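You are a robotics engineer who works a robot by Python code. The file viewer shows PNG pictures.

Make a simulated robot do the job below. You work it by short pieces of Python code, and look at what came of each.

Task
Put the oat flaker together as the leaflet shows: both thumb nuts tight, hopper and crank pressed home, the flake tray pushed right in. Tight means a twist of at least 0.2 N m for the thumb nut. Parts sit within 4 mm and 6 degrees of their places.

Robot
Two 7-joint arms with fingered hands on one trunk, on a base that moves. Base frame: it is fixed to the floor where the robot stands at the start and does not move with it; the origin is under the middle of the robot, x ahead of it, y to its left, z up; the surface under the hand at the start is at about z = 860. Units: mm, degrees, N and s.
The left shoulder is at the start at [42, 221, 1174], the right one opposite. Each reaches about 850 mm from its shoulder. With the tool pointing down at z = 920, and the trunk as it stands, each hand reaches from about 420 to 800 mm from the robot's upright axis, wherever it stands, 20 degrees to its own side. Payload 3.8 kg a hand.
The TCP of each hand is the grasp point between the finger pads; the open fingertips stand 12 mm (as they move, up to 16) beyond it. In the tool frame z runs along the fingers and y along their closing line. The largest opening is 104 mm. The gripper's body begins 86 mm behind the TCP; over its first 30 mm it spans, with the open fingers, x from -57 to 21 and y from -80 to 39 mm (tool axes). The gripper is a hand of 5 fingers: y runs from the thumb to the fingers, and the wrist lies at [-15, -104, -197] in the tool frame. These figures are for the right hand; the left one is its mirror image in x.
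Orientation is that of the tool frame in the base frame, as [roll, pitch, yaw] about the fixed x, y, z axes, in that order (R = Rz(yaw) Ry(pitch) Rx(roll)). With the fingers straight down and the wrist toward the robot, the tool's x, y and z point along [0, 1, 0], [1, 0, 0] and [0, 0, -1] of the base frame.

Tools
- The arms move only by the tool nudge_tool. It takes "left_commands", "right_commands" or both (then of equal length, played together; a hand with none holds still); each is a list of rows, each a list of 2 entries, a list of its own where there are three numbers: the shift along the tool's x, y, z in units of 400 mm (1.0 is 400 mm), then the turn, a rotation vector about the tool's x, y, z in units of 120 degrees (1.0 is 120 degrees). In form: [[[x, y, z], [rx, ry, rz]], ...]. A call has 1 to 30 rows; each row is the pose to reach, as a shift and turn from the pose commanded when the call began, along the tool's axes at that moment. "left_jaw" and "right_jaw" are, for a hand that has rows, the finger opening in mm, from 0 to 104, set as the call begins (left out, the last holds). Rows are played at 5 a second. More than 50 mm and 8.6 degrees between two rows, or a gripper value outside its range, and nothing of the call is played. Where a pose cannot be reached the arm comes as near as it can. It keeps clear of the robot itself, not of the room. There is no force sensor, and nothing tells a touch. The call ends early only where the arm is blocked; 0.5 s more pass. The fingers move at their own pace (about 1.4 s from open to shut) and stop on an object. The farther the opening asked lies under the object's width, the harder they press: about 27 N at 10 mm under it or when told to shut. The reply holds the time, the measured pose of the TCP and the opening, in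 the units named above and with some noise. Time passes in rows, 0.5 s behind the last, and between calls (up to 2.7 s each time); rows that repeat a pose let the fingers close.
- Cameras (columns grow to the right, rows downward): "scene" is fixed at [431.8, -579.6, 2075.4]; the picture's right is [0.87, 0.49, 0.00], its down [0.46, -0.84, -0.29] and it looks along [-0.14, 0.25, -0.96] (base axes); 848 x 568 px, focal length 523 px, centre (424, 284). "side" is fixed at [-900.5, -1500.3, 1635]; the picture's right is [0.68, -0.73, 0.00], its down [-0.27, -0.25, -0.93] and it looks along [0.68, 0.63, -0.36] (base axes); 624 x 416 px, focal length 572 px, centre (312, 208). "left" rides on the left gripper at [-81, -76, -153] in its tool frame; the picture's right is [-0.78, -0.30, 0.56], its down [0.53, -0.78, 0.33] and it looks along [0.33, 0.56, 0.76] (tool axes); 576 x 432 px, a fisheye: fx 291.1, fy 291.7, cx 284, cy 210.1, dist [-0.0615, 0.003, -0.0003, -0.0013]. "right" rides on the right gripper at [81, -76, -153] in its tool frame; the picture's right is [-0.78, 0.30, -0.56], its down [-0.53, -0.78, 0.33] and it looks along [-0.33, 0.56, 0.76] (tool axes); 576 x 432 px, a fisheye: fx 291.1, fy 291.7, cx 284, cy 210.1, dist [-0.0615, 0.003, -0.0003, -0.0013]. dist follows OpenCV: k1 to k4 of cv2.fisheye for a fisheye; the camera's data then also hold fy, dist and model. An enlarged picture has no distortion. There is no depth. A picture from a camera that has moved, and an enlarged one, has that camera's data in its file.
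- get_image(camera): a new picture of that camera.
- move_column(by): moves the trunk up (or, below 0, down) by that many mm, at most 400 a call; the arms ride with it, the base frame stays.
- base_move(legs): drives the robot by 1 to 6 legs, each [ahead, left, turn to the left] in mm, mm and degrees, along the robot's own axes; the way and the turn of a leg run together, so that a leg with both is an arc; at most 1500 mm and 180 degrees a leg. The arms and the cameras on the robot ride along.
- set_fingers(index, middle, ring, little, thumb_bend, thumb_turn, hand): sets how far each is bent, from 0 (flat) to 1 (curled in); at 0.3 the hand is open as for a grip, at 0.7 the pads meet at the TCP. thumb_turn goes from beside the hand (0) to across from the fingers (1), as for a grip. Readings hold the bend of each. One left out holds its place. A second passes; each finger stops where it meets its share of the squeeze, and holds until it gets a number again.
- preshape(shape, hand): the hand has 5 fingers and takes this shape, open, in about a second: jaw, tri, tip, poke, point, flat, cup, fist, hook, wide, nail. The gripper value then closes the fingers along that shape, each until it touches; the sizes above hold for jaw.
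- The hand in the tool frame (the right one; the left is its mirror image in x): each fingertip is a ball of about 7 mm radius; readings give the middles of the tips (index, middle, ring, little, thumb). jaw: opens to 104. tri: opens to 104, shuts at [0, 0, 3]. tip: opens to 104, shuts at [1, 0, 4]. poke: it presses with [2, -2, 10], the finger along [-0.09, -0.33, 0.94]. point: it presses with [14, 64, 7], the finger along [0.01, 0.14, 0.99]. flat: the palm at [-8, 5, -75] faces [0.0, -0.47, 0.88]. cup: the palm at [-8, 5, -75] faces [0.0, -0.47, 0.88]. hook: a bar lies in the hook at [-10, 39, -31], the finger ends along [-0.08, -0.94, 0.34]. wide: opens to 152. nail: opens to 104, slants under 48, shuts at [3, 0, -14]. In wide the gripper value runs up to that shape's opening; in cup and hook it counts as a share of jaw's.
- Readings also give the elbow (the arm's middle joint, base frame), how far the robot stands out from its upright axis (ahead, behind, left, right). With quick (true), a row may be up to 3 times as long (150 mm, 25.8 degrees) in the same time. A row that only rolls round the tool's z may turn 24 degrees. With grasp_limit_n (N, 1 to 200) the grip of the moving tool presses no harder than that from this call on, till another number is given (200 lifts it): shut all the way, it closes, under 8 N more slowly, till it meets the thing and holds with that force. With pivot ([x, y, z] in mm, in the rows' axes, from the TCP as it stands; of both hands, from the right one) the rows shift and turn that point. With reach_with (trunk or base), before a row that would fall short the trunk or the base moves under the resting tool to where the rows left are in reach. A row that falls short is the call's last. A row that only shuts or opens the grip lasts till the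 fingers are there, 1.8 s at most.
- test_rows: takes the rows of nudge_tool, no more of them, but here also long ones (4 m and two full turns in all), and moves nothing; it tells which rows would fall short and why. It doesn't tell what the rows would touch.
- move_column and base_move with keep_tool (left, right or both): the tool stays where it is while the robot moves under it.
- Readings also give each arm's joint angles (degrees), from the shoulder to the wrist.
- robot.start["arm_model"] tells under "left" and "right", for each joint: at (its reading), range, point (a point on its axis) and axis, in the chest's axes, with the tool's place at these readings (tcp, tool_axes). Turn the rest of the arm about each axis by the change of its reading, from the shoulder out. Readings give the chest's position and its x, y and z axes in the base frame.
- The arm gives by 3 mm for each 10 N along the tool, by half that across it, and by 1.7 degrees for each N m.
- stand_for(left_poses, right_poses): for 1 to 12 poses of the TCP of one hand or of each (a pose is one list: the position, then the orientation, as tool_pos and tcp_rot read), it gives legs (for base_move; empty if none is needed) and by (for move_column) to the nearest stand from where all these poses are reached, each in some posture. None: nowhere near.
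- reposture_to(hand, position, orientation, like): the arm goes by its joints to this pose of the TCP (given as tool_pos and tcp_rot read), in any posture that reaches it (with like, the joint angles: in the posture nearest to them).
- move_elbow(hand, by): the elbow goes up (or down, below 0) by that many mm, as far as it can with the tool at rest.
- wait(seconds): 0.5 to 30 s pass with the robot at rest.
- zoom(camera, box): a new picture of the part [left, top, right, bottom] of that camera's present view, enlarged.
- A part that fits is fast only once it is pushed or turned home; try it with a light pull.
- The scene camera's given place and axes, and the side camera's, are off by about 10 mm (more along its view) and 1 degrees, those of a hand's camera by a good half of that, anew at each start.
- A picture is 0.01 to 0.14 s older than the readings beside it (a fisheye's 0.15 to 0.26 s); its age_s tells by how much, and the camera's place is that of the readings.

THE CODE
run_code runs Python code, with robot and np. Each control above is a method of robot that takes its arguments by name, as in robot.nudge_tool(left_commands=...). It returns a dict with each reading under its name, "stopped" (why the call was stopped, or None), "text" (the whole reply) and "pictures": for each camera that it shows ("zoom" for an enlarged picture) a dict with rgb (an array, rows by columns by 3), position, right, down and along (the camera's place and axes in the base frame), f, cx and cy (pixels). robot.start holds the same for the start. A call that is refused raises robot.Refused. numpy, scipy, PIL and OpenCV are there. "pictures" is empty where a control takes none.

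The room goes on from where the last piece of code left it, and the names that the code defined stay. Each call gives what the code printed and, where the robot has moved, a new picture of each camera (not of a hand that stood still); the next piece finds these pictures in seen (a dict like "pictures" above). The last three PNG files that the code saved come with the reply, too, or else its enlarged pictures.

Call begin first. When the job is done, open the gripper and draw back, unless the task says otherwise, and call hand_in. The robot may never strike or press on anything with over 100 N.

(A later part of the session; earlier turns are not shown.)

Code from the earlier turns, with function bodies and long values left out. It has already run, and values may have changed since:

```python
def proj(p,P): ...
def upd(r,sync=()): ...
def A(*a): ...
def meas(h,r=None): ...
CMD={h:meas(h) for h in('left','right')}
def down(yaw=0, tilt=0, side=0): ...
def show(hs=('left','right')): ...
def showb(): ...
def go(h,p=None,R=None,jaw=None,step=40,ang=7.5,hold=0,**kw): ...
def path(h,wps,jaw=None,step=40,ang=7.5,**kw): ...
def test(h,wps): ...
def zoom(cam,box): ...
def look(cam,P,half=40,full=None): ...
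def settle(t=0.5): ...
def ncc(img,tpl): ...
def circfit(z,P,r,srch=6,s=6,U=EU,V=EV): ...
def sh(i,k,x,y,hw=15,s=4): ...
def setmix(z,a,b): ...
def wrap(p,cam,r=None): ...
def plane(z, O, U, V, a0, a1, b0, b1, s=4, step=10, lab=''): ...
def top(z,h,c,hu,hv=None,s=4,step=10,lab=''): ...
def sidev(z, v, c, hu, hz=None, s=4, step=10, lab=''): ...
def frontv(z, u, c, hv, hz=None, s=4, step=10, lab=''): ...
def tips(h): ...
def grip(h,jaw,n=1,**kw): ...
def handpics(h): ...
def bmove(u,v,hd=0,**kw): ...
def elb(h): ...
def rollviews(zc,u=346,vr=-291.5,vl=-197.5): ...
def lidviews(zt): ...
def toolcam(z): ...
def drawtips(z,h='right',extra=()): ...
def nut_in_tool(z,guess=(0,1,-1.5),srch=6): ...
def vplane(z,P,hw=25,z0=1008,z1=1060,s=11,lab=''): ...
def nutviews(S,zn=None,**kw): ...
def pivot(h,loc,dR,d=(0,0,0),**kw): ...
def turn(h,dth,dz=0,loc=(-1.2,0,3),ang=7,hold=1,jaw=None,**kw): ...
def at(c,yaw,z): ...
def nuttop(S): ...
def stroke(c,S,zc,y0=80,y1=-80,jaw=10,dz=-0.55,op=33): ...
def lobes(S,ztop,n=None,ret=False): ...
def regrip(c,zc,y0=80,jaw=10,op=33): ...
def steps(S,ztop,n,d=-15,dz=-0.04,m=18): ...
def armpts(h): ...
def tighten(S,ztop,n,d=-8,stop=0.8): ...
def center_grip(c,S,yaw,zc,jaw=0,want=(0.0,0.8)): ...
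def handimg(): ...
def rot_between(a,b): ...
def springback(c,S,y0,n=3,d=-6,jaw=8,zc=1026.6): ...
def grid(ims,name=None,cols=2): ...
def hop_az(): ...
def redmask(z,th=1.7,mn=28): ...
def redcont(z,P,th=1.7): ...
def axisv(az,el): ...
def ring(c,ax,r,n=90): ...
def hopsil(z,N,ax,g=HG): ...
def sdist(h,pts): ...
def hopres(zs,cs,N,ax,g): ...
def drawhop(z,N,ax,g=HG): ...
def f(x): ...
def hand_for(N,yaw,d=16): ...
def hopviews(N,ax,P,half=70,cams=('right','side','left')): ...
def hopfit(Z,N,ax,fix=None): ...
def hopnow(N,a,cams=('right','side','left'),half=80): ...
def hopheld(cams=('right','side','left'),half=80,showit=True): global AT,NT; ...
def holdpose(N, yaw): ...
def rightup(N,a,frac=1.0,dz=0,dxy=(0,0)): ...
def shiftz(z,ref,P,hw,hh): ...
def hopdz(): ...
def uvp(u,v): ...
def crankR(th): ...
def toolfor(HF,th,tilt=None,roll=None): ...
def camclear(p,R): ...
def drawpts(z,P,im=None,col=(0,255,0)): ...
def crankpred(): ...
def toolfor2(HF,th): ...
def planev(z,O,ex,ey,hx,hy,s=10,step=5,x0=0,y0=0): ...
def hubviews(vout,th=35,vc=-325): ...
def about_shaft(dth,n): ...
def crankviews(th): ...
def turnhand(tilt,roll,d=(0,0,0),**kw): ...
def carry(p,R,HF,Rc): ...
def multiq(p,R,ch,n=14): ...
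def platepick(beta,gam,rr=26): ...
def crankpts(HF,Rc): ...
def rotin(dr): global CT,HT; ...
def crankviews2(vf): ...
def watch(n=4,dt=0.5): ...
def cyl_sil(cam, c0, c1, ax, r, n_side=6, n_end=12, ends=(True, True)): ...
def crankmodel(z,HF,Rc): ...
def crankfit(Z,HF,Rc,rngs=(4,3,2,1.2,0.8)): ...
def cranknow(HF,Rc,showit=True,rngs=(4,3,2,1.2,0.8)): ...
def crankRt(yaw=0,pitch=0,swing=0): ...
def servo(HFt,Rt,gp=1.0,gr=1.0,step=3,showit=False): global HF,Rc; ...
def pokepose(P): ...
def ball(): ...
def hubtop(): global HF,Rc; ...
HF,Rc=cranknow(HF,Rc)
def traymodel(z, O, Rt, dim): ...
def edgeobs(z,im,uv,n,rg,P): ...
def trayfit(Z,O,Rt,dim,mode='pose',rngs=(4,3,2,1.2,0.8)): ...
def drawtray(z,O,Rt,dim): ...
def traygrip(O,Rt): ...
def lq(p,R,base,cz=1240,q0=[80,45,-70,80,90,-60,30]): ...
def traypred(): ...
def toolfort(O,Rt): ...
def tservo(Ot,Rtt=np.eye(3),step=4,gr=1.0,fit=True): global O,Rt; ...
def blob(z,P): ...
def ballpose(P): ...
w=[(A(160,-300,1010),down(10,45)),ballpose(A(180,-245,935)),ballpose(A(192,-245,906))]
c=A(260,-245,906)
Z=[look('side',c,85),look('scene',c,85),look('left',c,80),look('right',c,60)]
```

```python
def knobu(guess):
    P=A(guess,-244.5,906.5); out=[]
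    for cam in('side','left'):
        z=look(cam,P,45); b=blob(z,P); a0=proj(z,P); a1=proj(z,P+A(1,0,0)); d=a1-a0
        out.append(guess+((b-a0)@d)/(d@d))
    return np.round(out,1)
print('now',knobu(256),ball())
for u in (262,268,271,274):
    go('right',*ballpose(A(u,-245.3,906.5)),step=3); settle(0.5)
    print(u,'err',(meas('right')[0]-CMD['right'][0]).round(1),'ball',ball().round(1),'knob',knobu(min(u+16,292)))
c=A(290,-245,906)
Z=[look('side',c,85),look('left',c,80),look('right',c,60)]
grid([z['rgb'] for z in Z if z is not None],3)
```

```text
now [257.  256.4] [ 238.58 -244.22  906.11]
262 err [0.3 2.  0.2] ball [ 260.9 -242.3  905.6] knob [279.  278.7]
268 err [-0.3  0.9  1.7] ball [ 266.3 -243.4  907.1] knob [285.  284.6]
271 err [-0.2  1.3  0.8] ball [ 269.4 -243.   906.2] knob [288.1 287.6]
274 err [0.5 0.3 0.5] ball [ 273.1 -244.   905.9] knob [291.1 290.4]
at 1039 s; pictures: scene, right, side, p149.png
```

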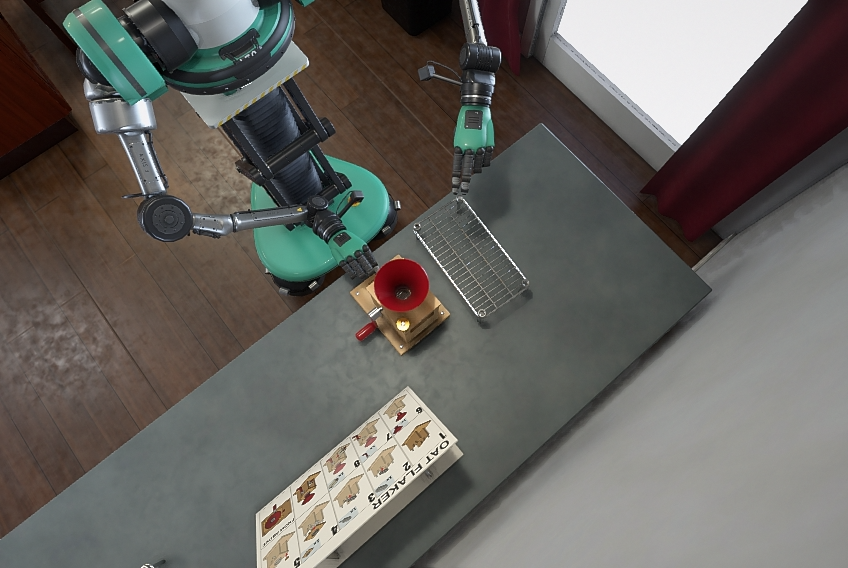

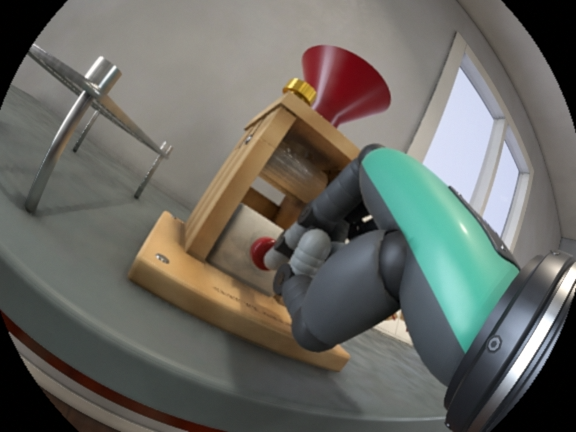

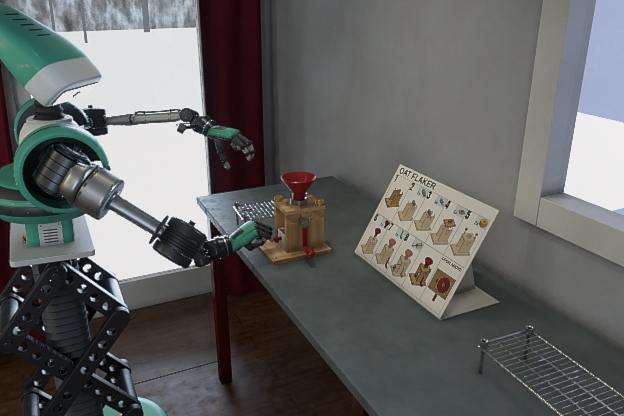

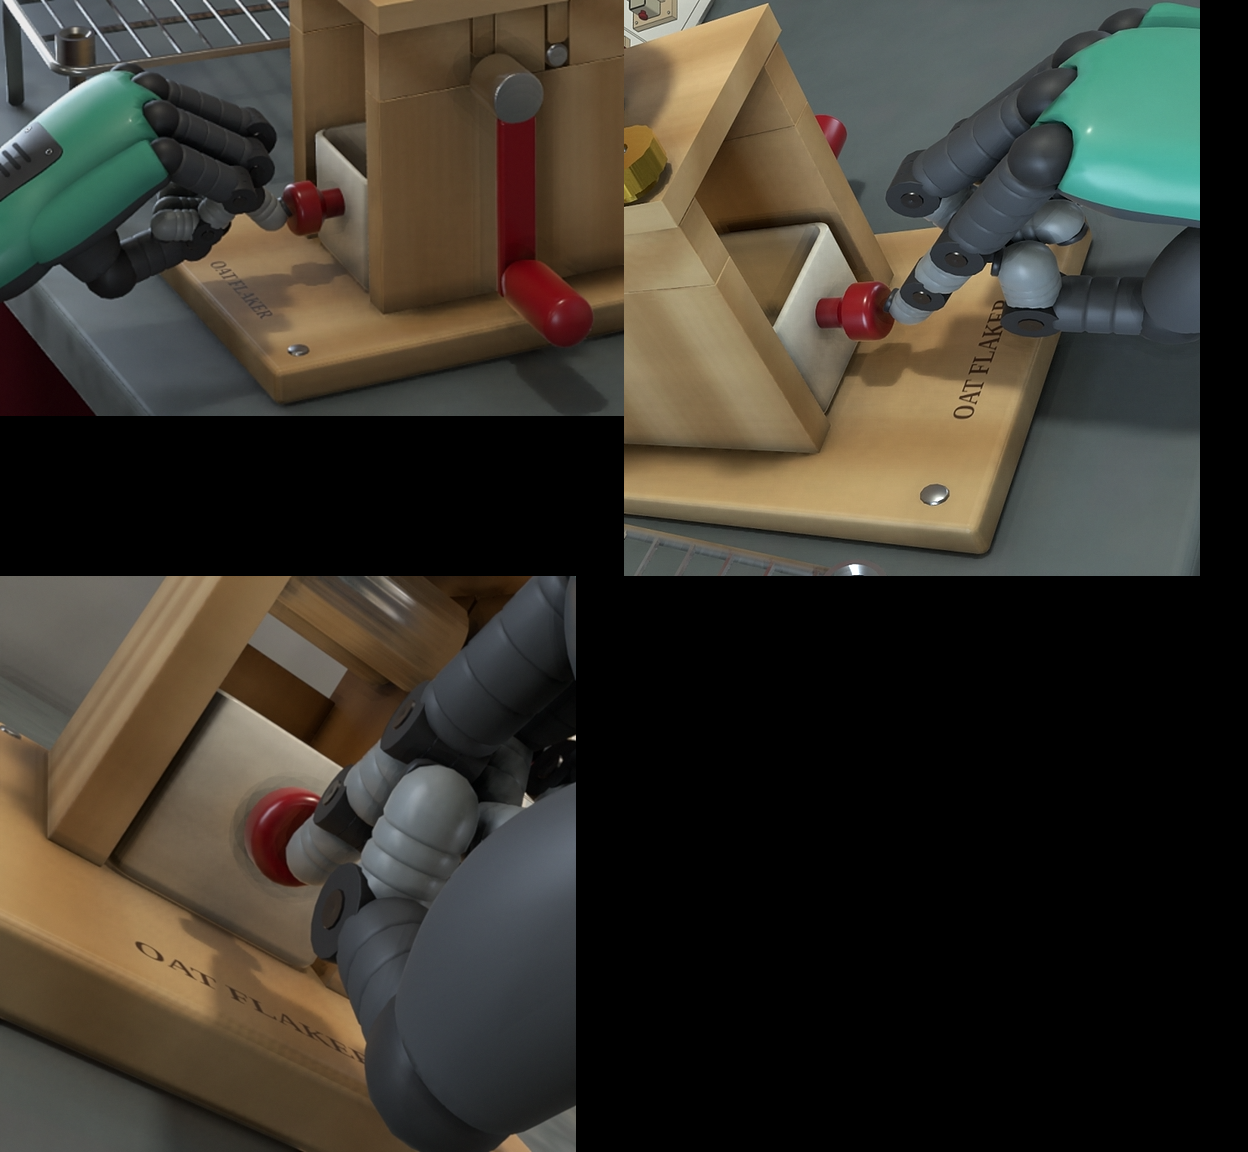

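```python
for u in (276,278,280,282,284):
    go('right',*ballpose(A(u,-245.3,906.5)),step=2); settle(0.5)
    e=meas('right')[0]-CMD['right'][0]; k=knobu(293)
    print(u,'err',e.round(1),'ball',ball().round(1),'knob',k, 'lag',round(u+16.8-k.mean(),1))
    if u+16.8-k.mean()>5: break
c=A(290,-245,906)
Z=[look('side',c,85),look('left',c,80),look('right',c,60)]
grid([z['rgb'] for z in Z if z is not None],3)
```

```text
276 err [0.3 1.8 2.1] ball [ 274.9 -242.5  907.5] knob [292.7 292.1] lag 0.4
278 err [0.8 1.1 0.4] ball [ 277.4 -243.2  905.8] knob [295.1 294.3] lag 0.1
280 err [-0.4  1.6  0.9] ball [ 277.2 -244.8  906.1] knob [295.8 294.7] lag 1.6
282 err [-1.4  2.   1.7] ball [ 277.9 -243.1  906.2] knob [296.4 295. ] lag 3.1
284 err [-2.3  0.4  2.2] ball [ 278.6 -243.2  907. ] knob [296.6 295.1] lag 4.9
at 1045 s; pictures: scene, right, side, p150.png
```

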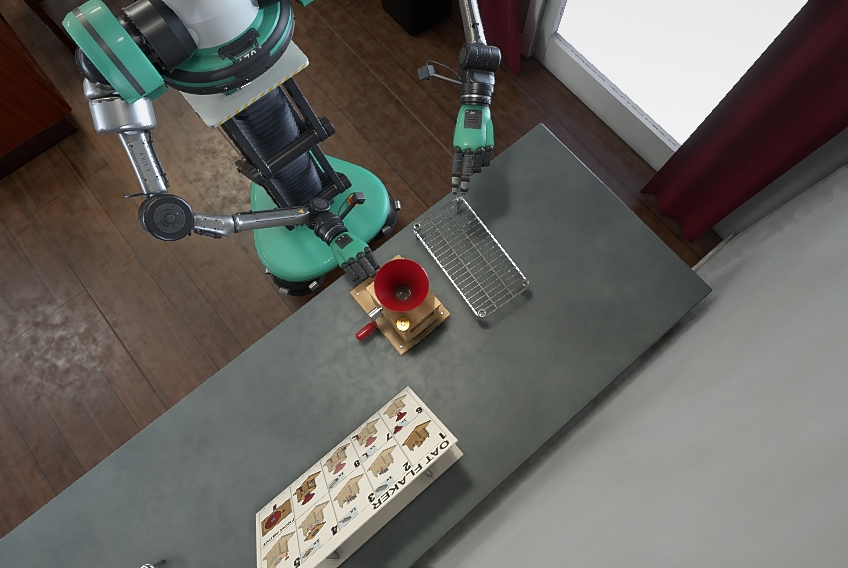

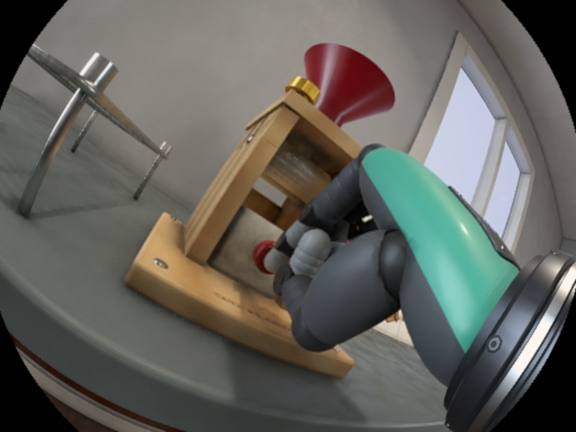

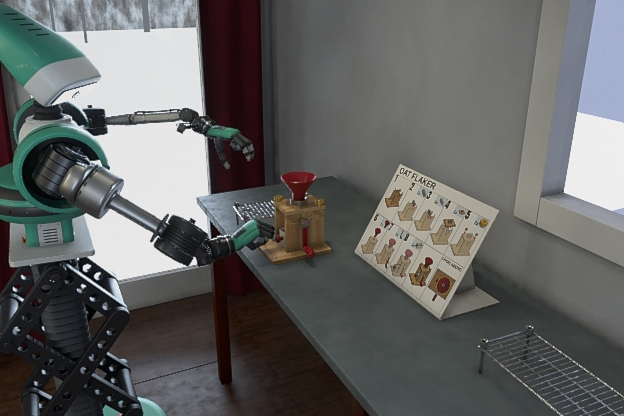

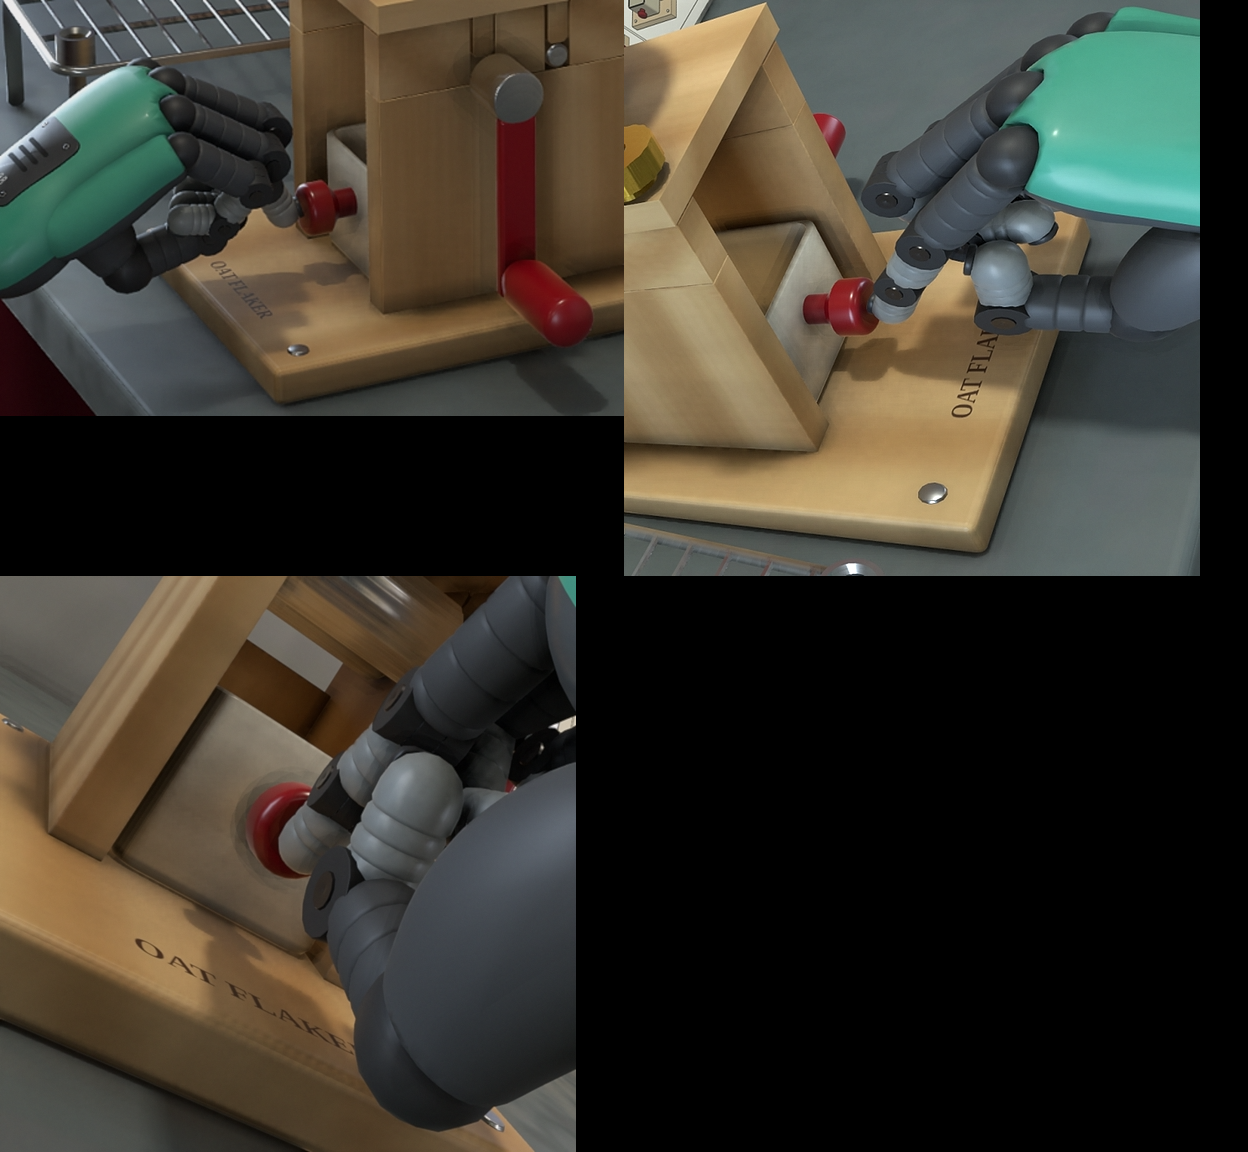

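```python
for u in (286,288):
    go('right',*ballpose(A(u,-245.3,906.5)),step=2); settle(0.5)
    e=meas('right')[0]-CMD['right'][0]; k=knobu(293)
    print(u,'err',e.round(1),'ball',ball().round(1),'knob',k, 'lag',round(u+16.8-k.mean(),1))
go('right',*ballpose(A(272,-245.3,906.5)),step=2); settle(0.5); print(knobu(293))
go('right',*ballpose(A(200,-245.3,912)),step=15); settle(0.6); print(knobu(293)); show('right')
c=A(310,-245,906)
Z=[look('side',c,85),look('left',c,80),look('right',c,70)]
grid([z['rgb'] for z in Z if z is not None],3)
```

```text
286 err [-0.8  1.   2.2] ball [ 277.5 -242.4  904.1] knob [296.6 295.4] lag 6.8
288 err [-2.6  1.8  0.8] ball [ 277.1 -242.7  902.1] knob [296.6 295.6] lag 8.7
[295.9 293.2]
[295.3 292.5]
right pos [ 195.7 -246.3  913. ] yts [-0.2 59.9  0.2] open 0.0 err [-0.   1.2  0.8] [0.1 0.1 0. ] q [53, 33, -105, 101, -53, -87, 116]
at 1052 s; pictures: scene, right, side, p151.png
```

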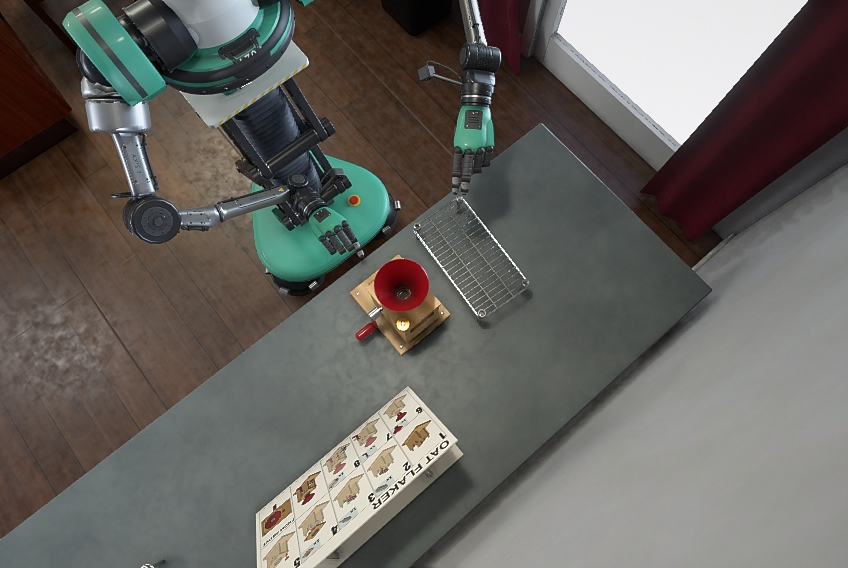

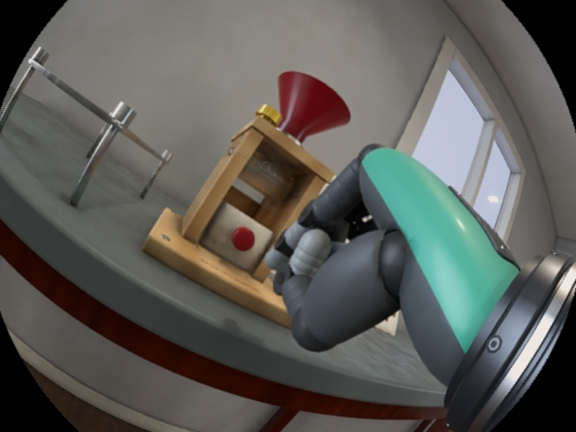

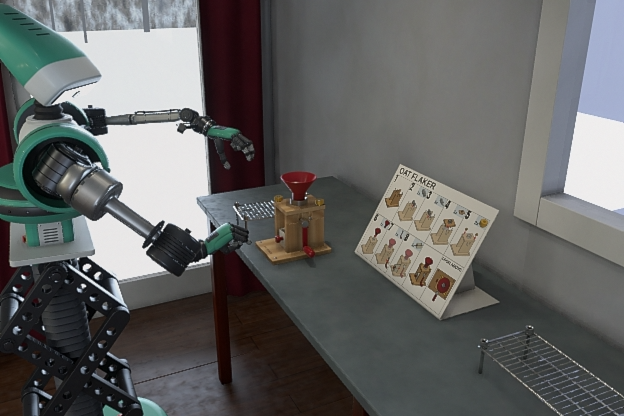

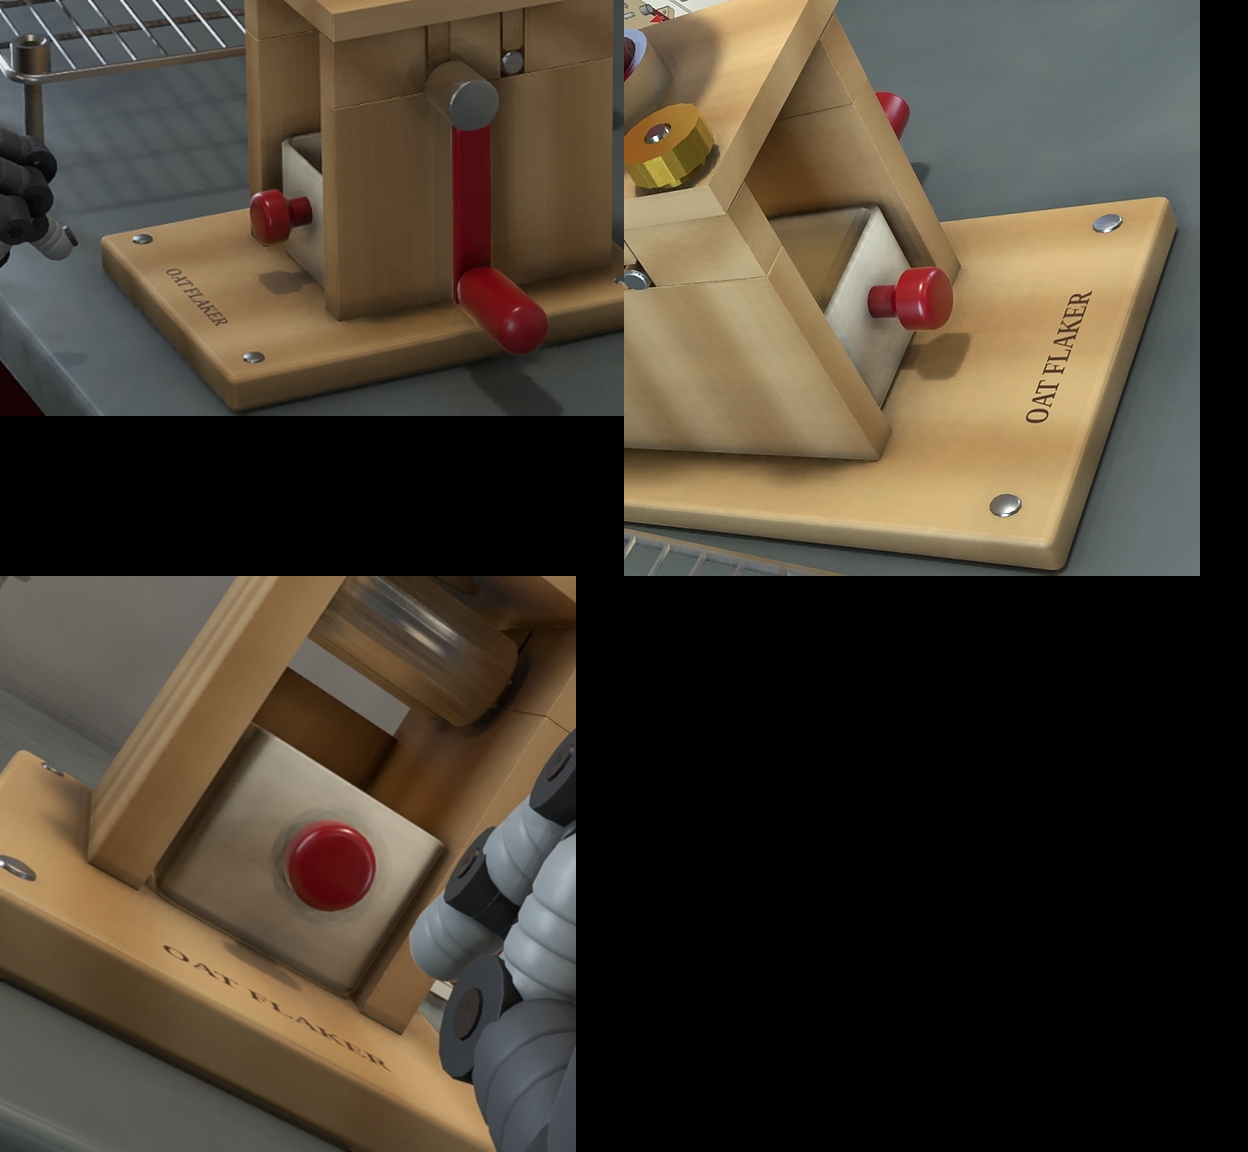

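```python
w2=[ballpose(A(170,-250,950)),(A(150,-300,1010),down(10,45)),(A(124,-402,1090),down(30,20))]
print(test('right',w2))
path('right',w2,step=30); settle(0.5)
upd(robot.preshape(shape='jaw',hand='right')); show('right')
print('hopper',hopdz()[0])
r=cranknow(HF,Rc)
z1=zoom('side',[350,160,505,325]); z2=look('side',A(345,-245,975),140)
grid([z1['rgb'],z2['rgb']],2)
```

```text
every row is in reach
right fingertips at the last pose, as now bent (base frame): [[-26.0, -417.0, 1089.0], [-46.0, -431.0, 1134.0], [-49.0, -448.0, 1140.0], [-51.0, -461.0, 1145.0], [-45.0, -416.0, 1129.0]]
right pos [ 125.1 -402.  1090.9] yts [30.  20.2  0.1] open 94.9 err [1.1 0.  0.9] [ 0.2 -0.1 -0. ] q [89, 94, -89, 138, 67, -34, 26]
hopper [-0.    0.08]
HF [ 347.  -302.   974.8] yaw 0.1 pitch -1.4 swing 0.2 inl 0.9
at 1058 s; pictures: scene, right, side, p152.png, p153.png
```

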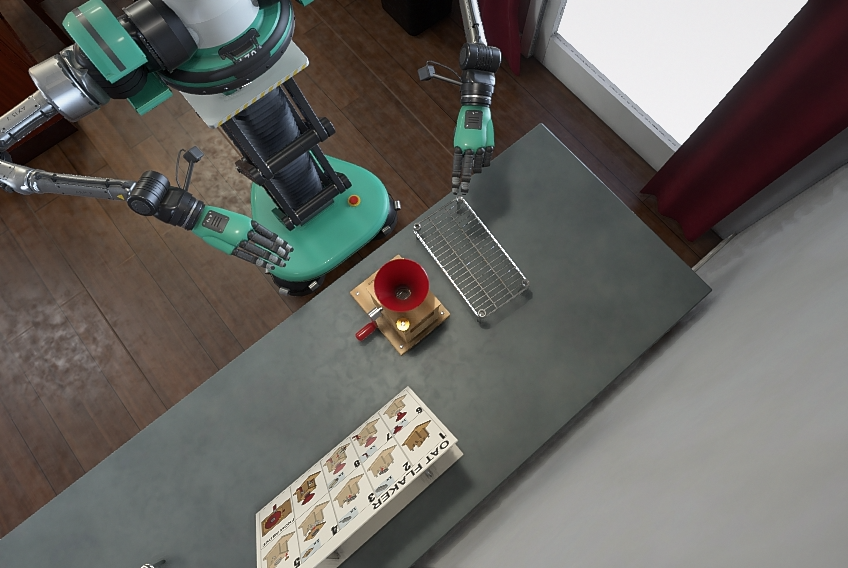

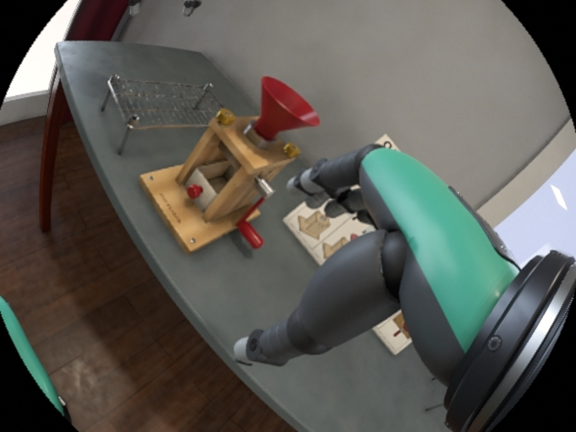

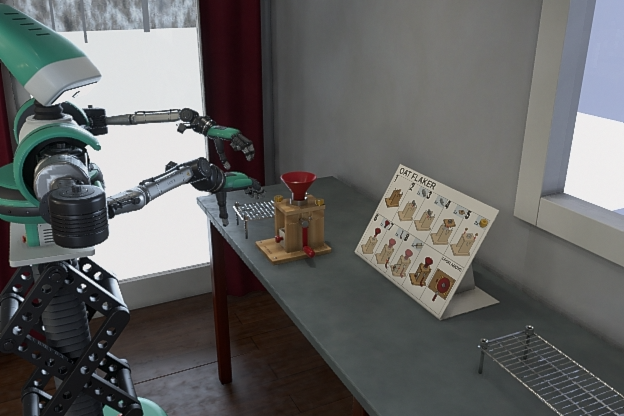

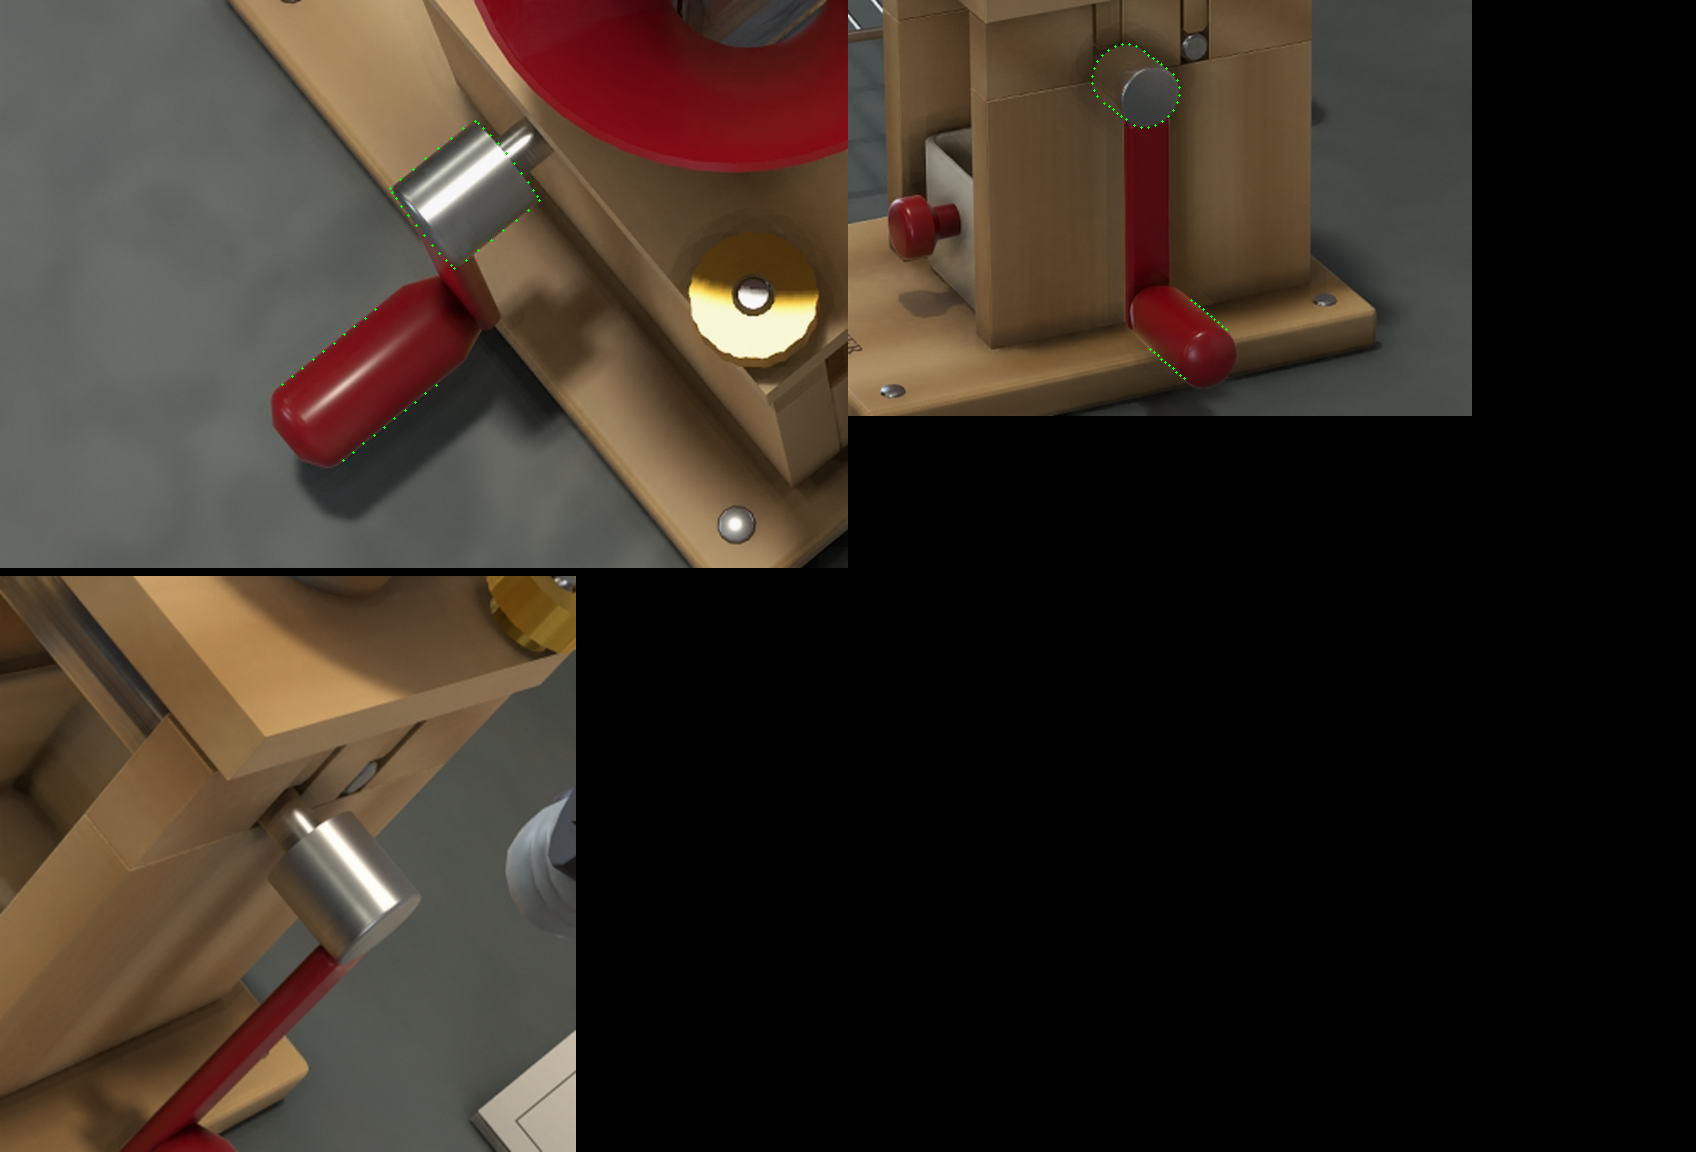

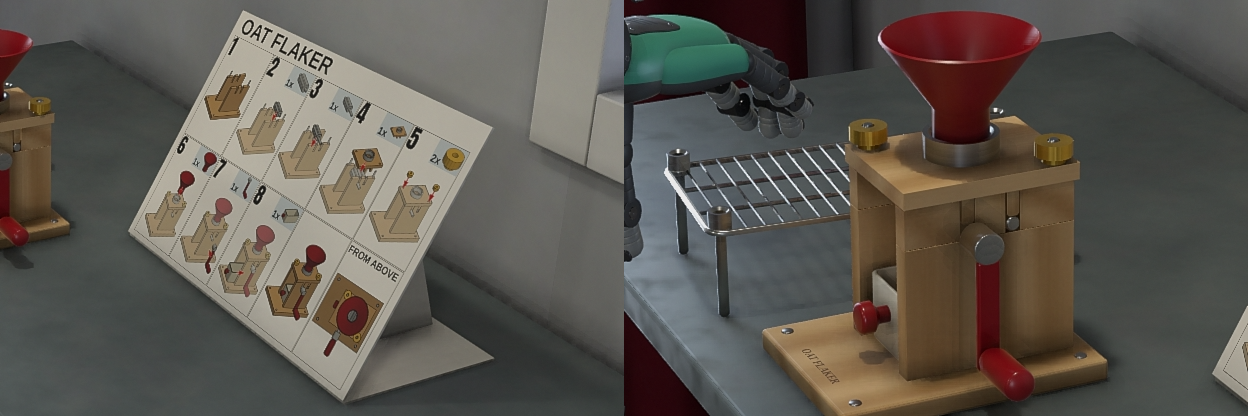

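```python
wl=[(A(150,40,1110),CMD['left'][1])]
print(test('left',wl))
path('left',wl,jaw=100,step=30); settle(0.6); show('left'); show('right')
a=zoom('side',[402,250,444,298]); b=zoom('scene',[252,495,300,545]); c_=zoom('scene',[284,468,326,510]); d=look('scene',A(340,-250,980),110)
grid([a['rgb'],b['rgb'],c_['rgb'],d['rgb']],2)
print('hopper',hopdz()[0],'knob',knobu(293))
```

```text
every row is in reach
left fingertips at the last pose, as now bent (base frame): [[164.0, -61.0, 1126.0], [179.0, -54.0, 1126.0], [165.0, 20.0, 1158.0], [174.0, 28.0, 1163.0], [138.0, 20.0, 1088.0]]
left pos [ 150.    38.5 1110.4] yts [-45.   24.9  -0.1] open 97.2 err [-0.  -1.5  0.4] [-0.   0.1 -0. ] q [60, 93, -60, 125, 115, -28, -28]
right pos [ 125.1 -402.  1091. ] yts [30.  20.2  0.1] open 94.2 err [1.1 0.  1. ] [ 0.2 -0.1 -0. ] q [89, 94, -89, 138, 67, -34, 26]
hopper [0.   0.09] knob [295.2 291.7]
at 1064 s; pictures: scene, left, side, p154.png
```

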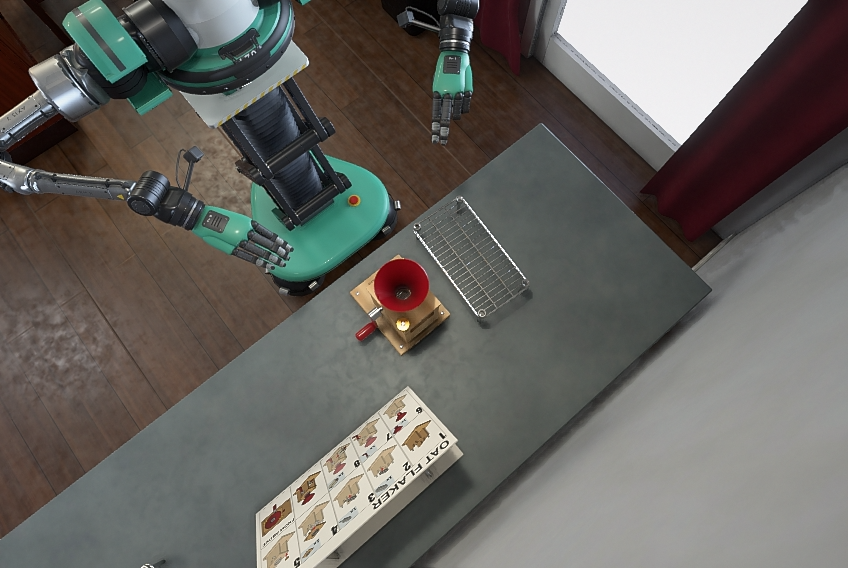

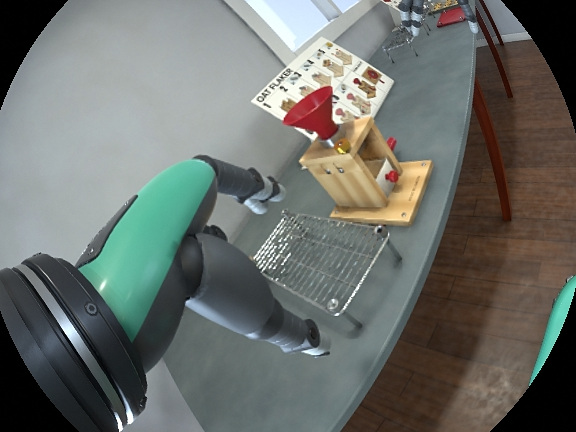

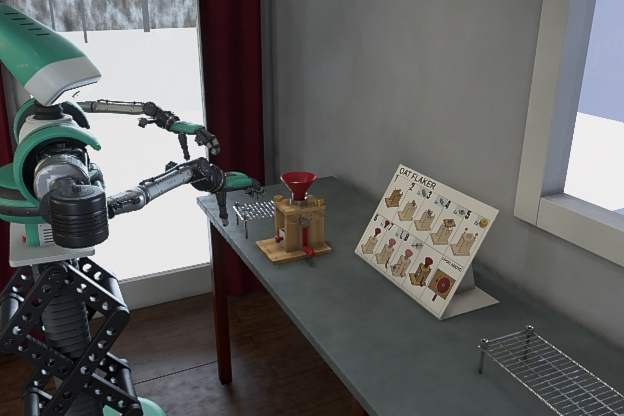

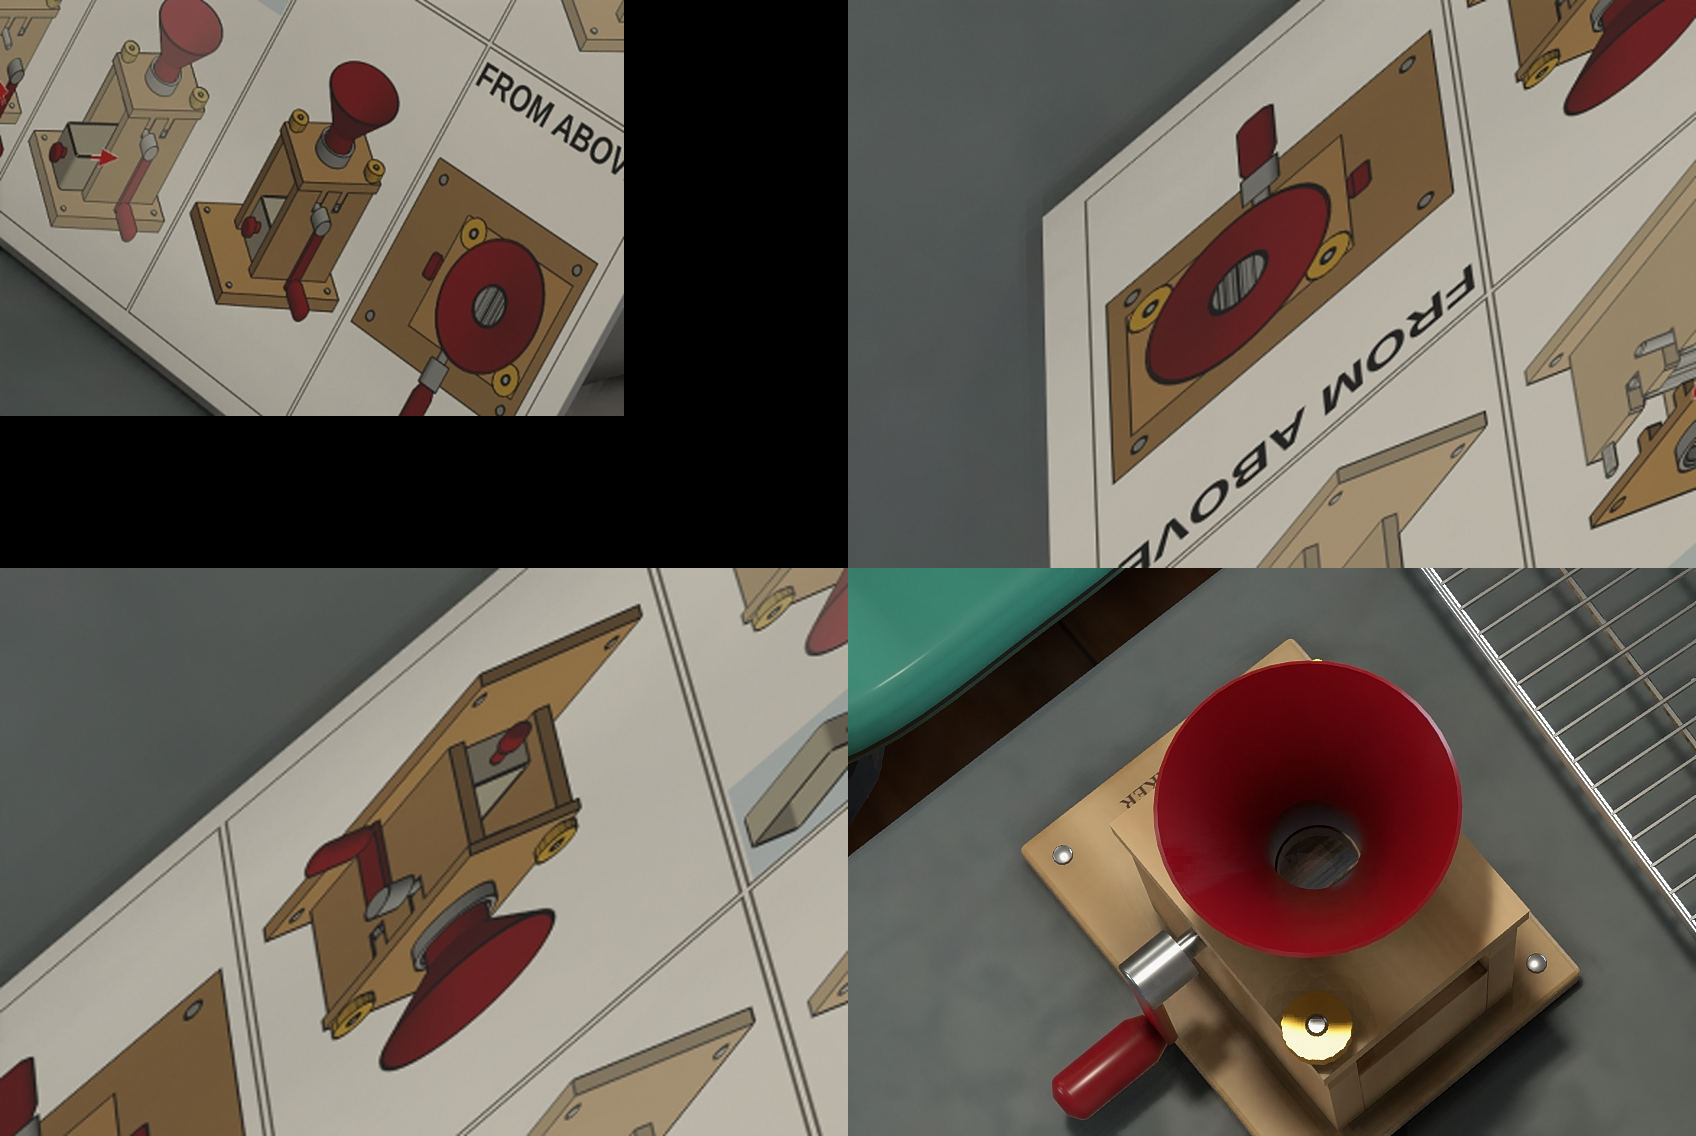

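Request:
hand_in()

```text
Handed in.
```

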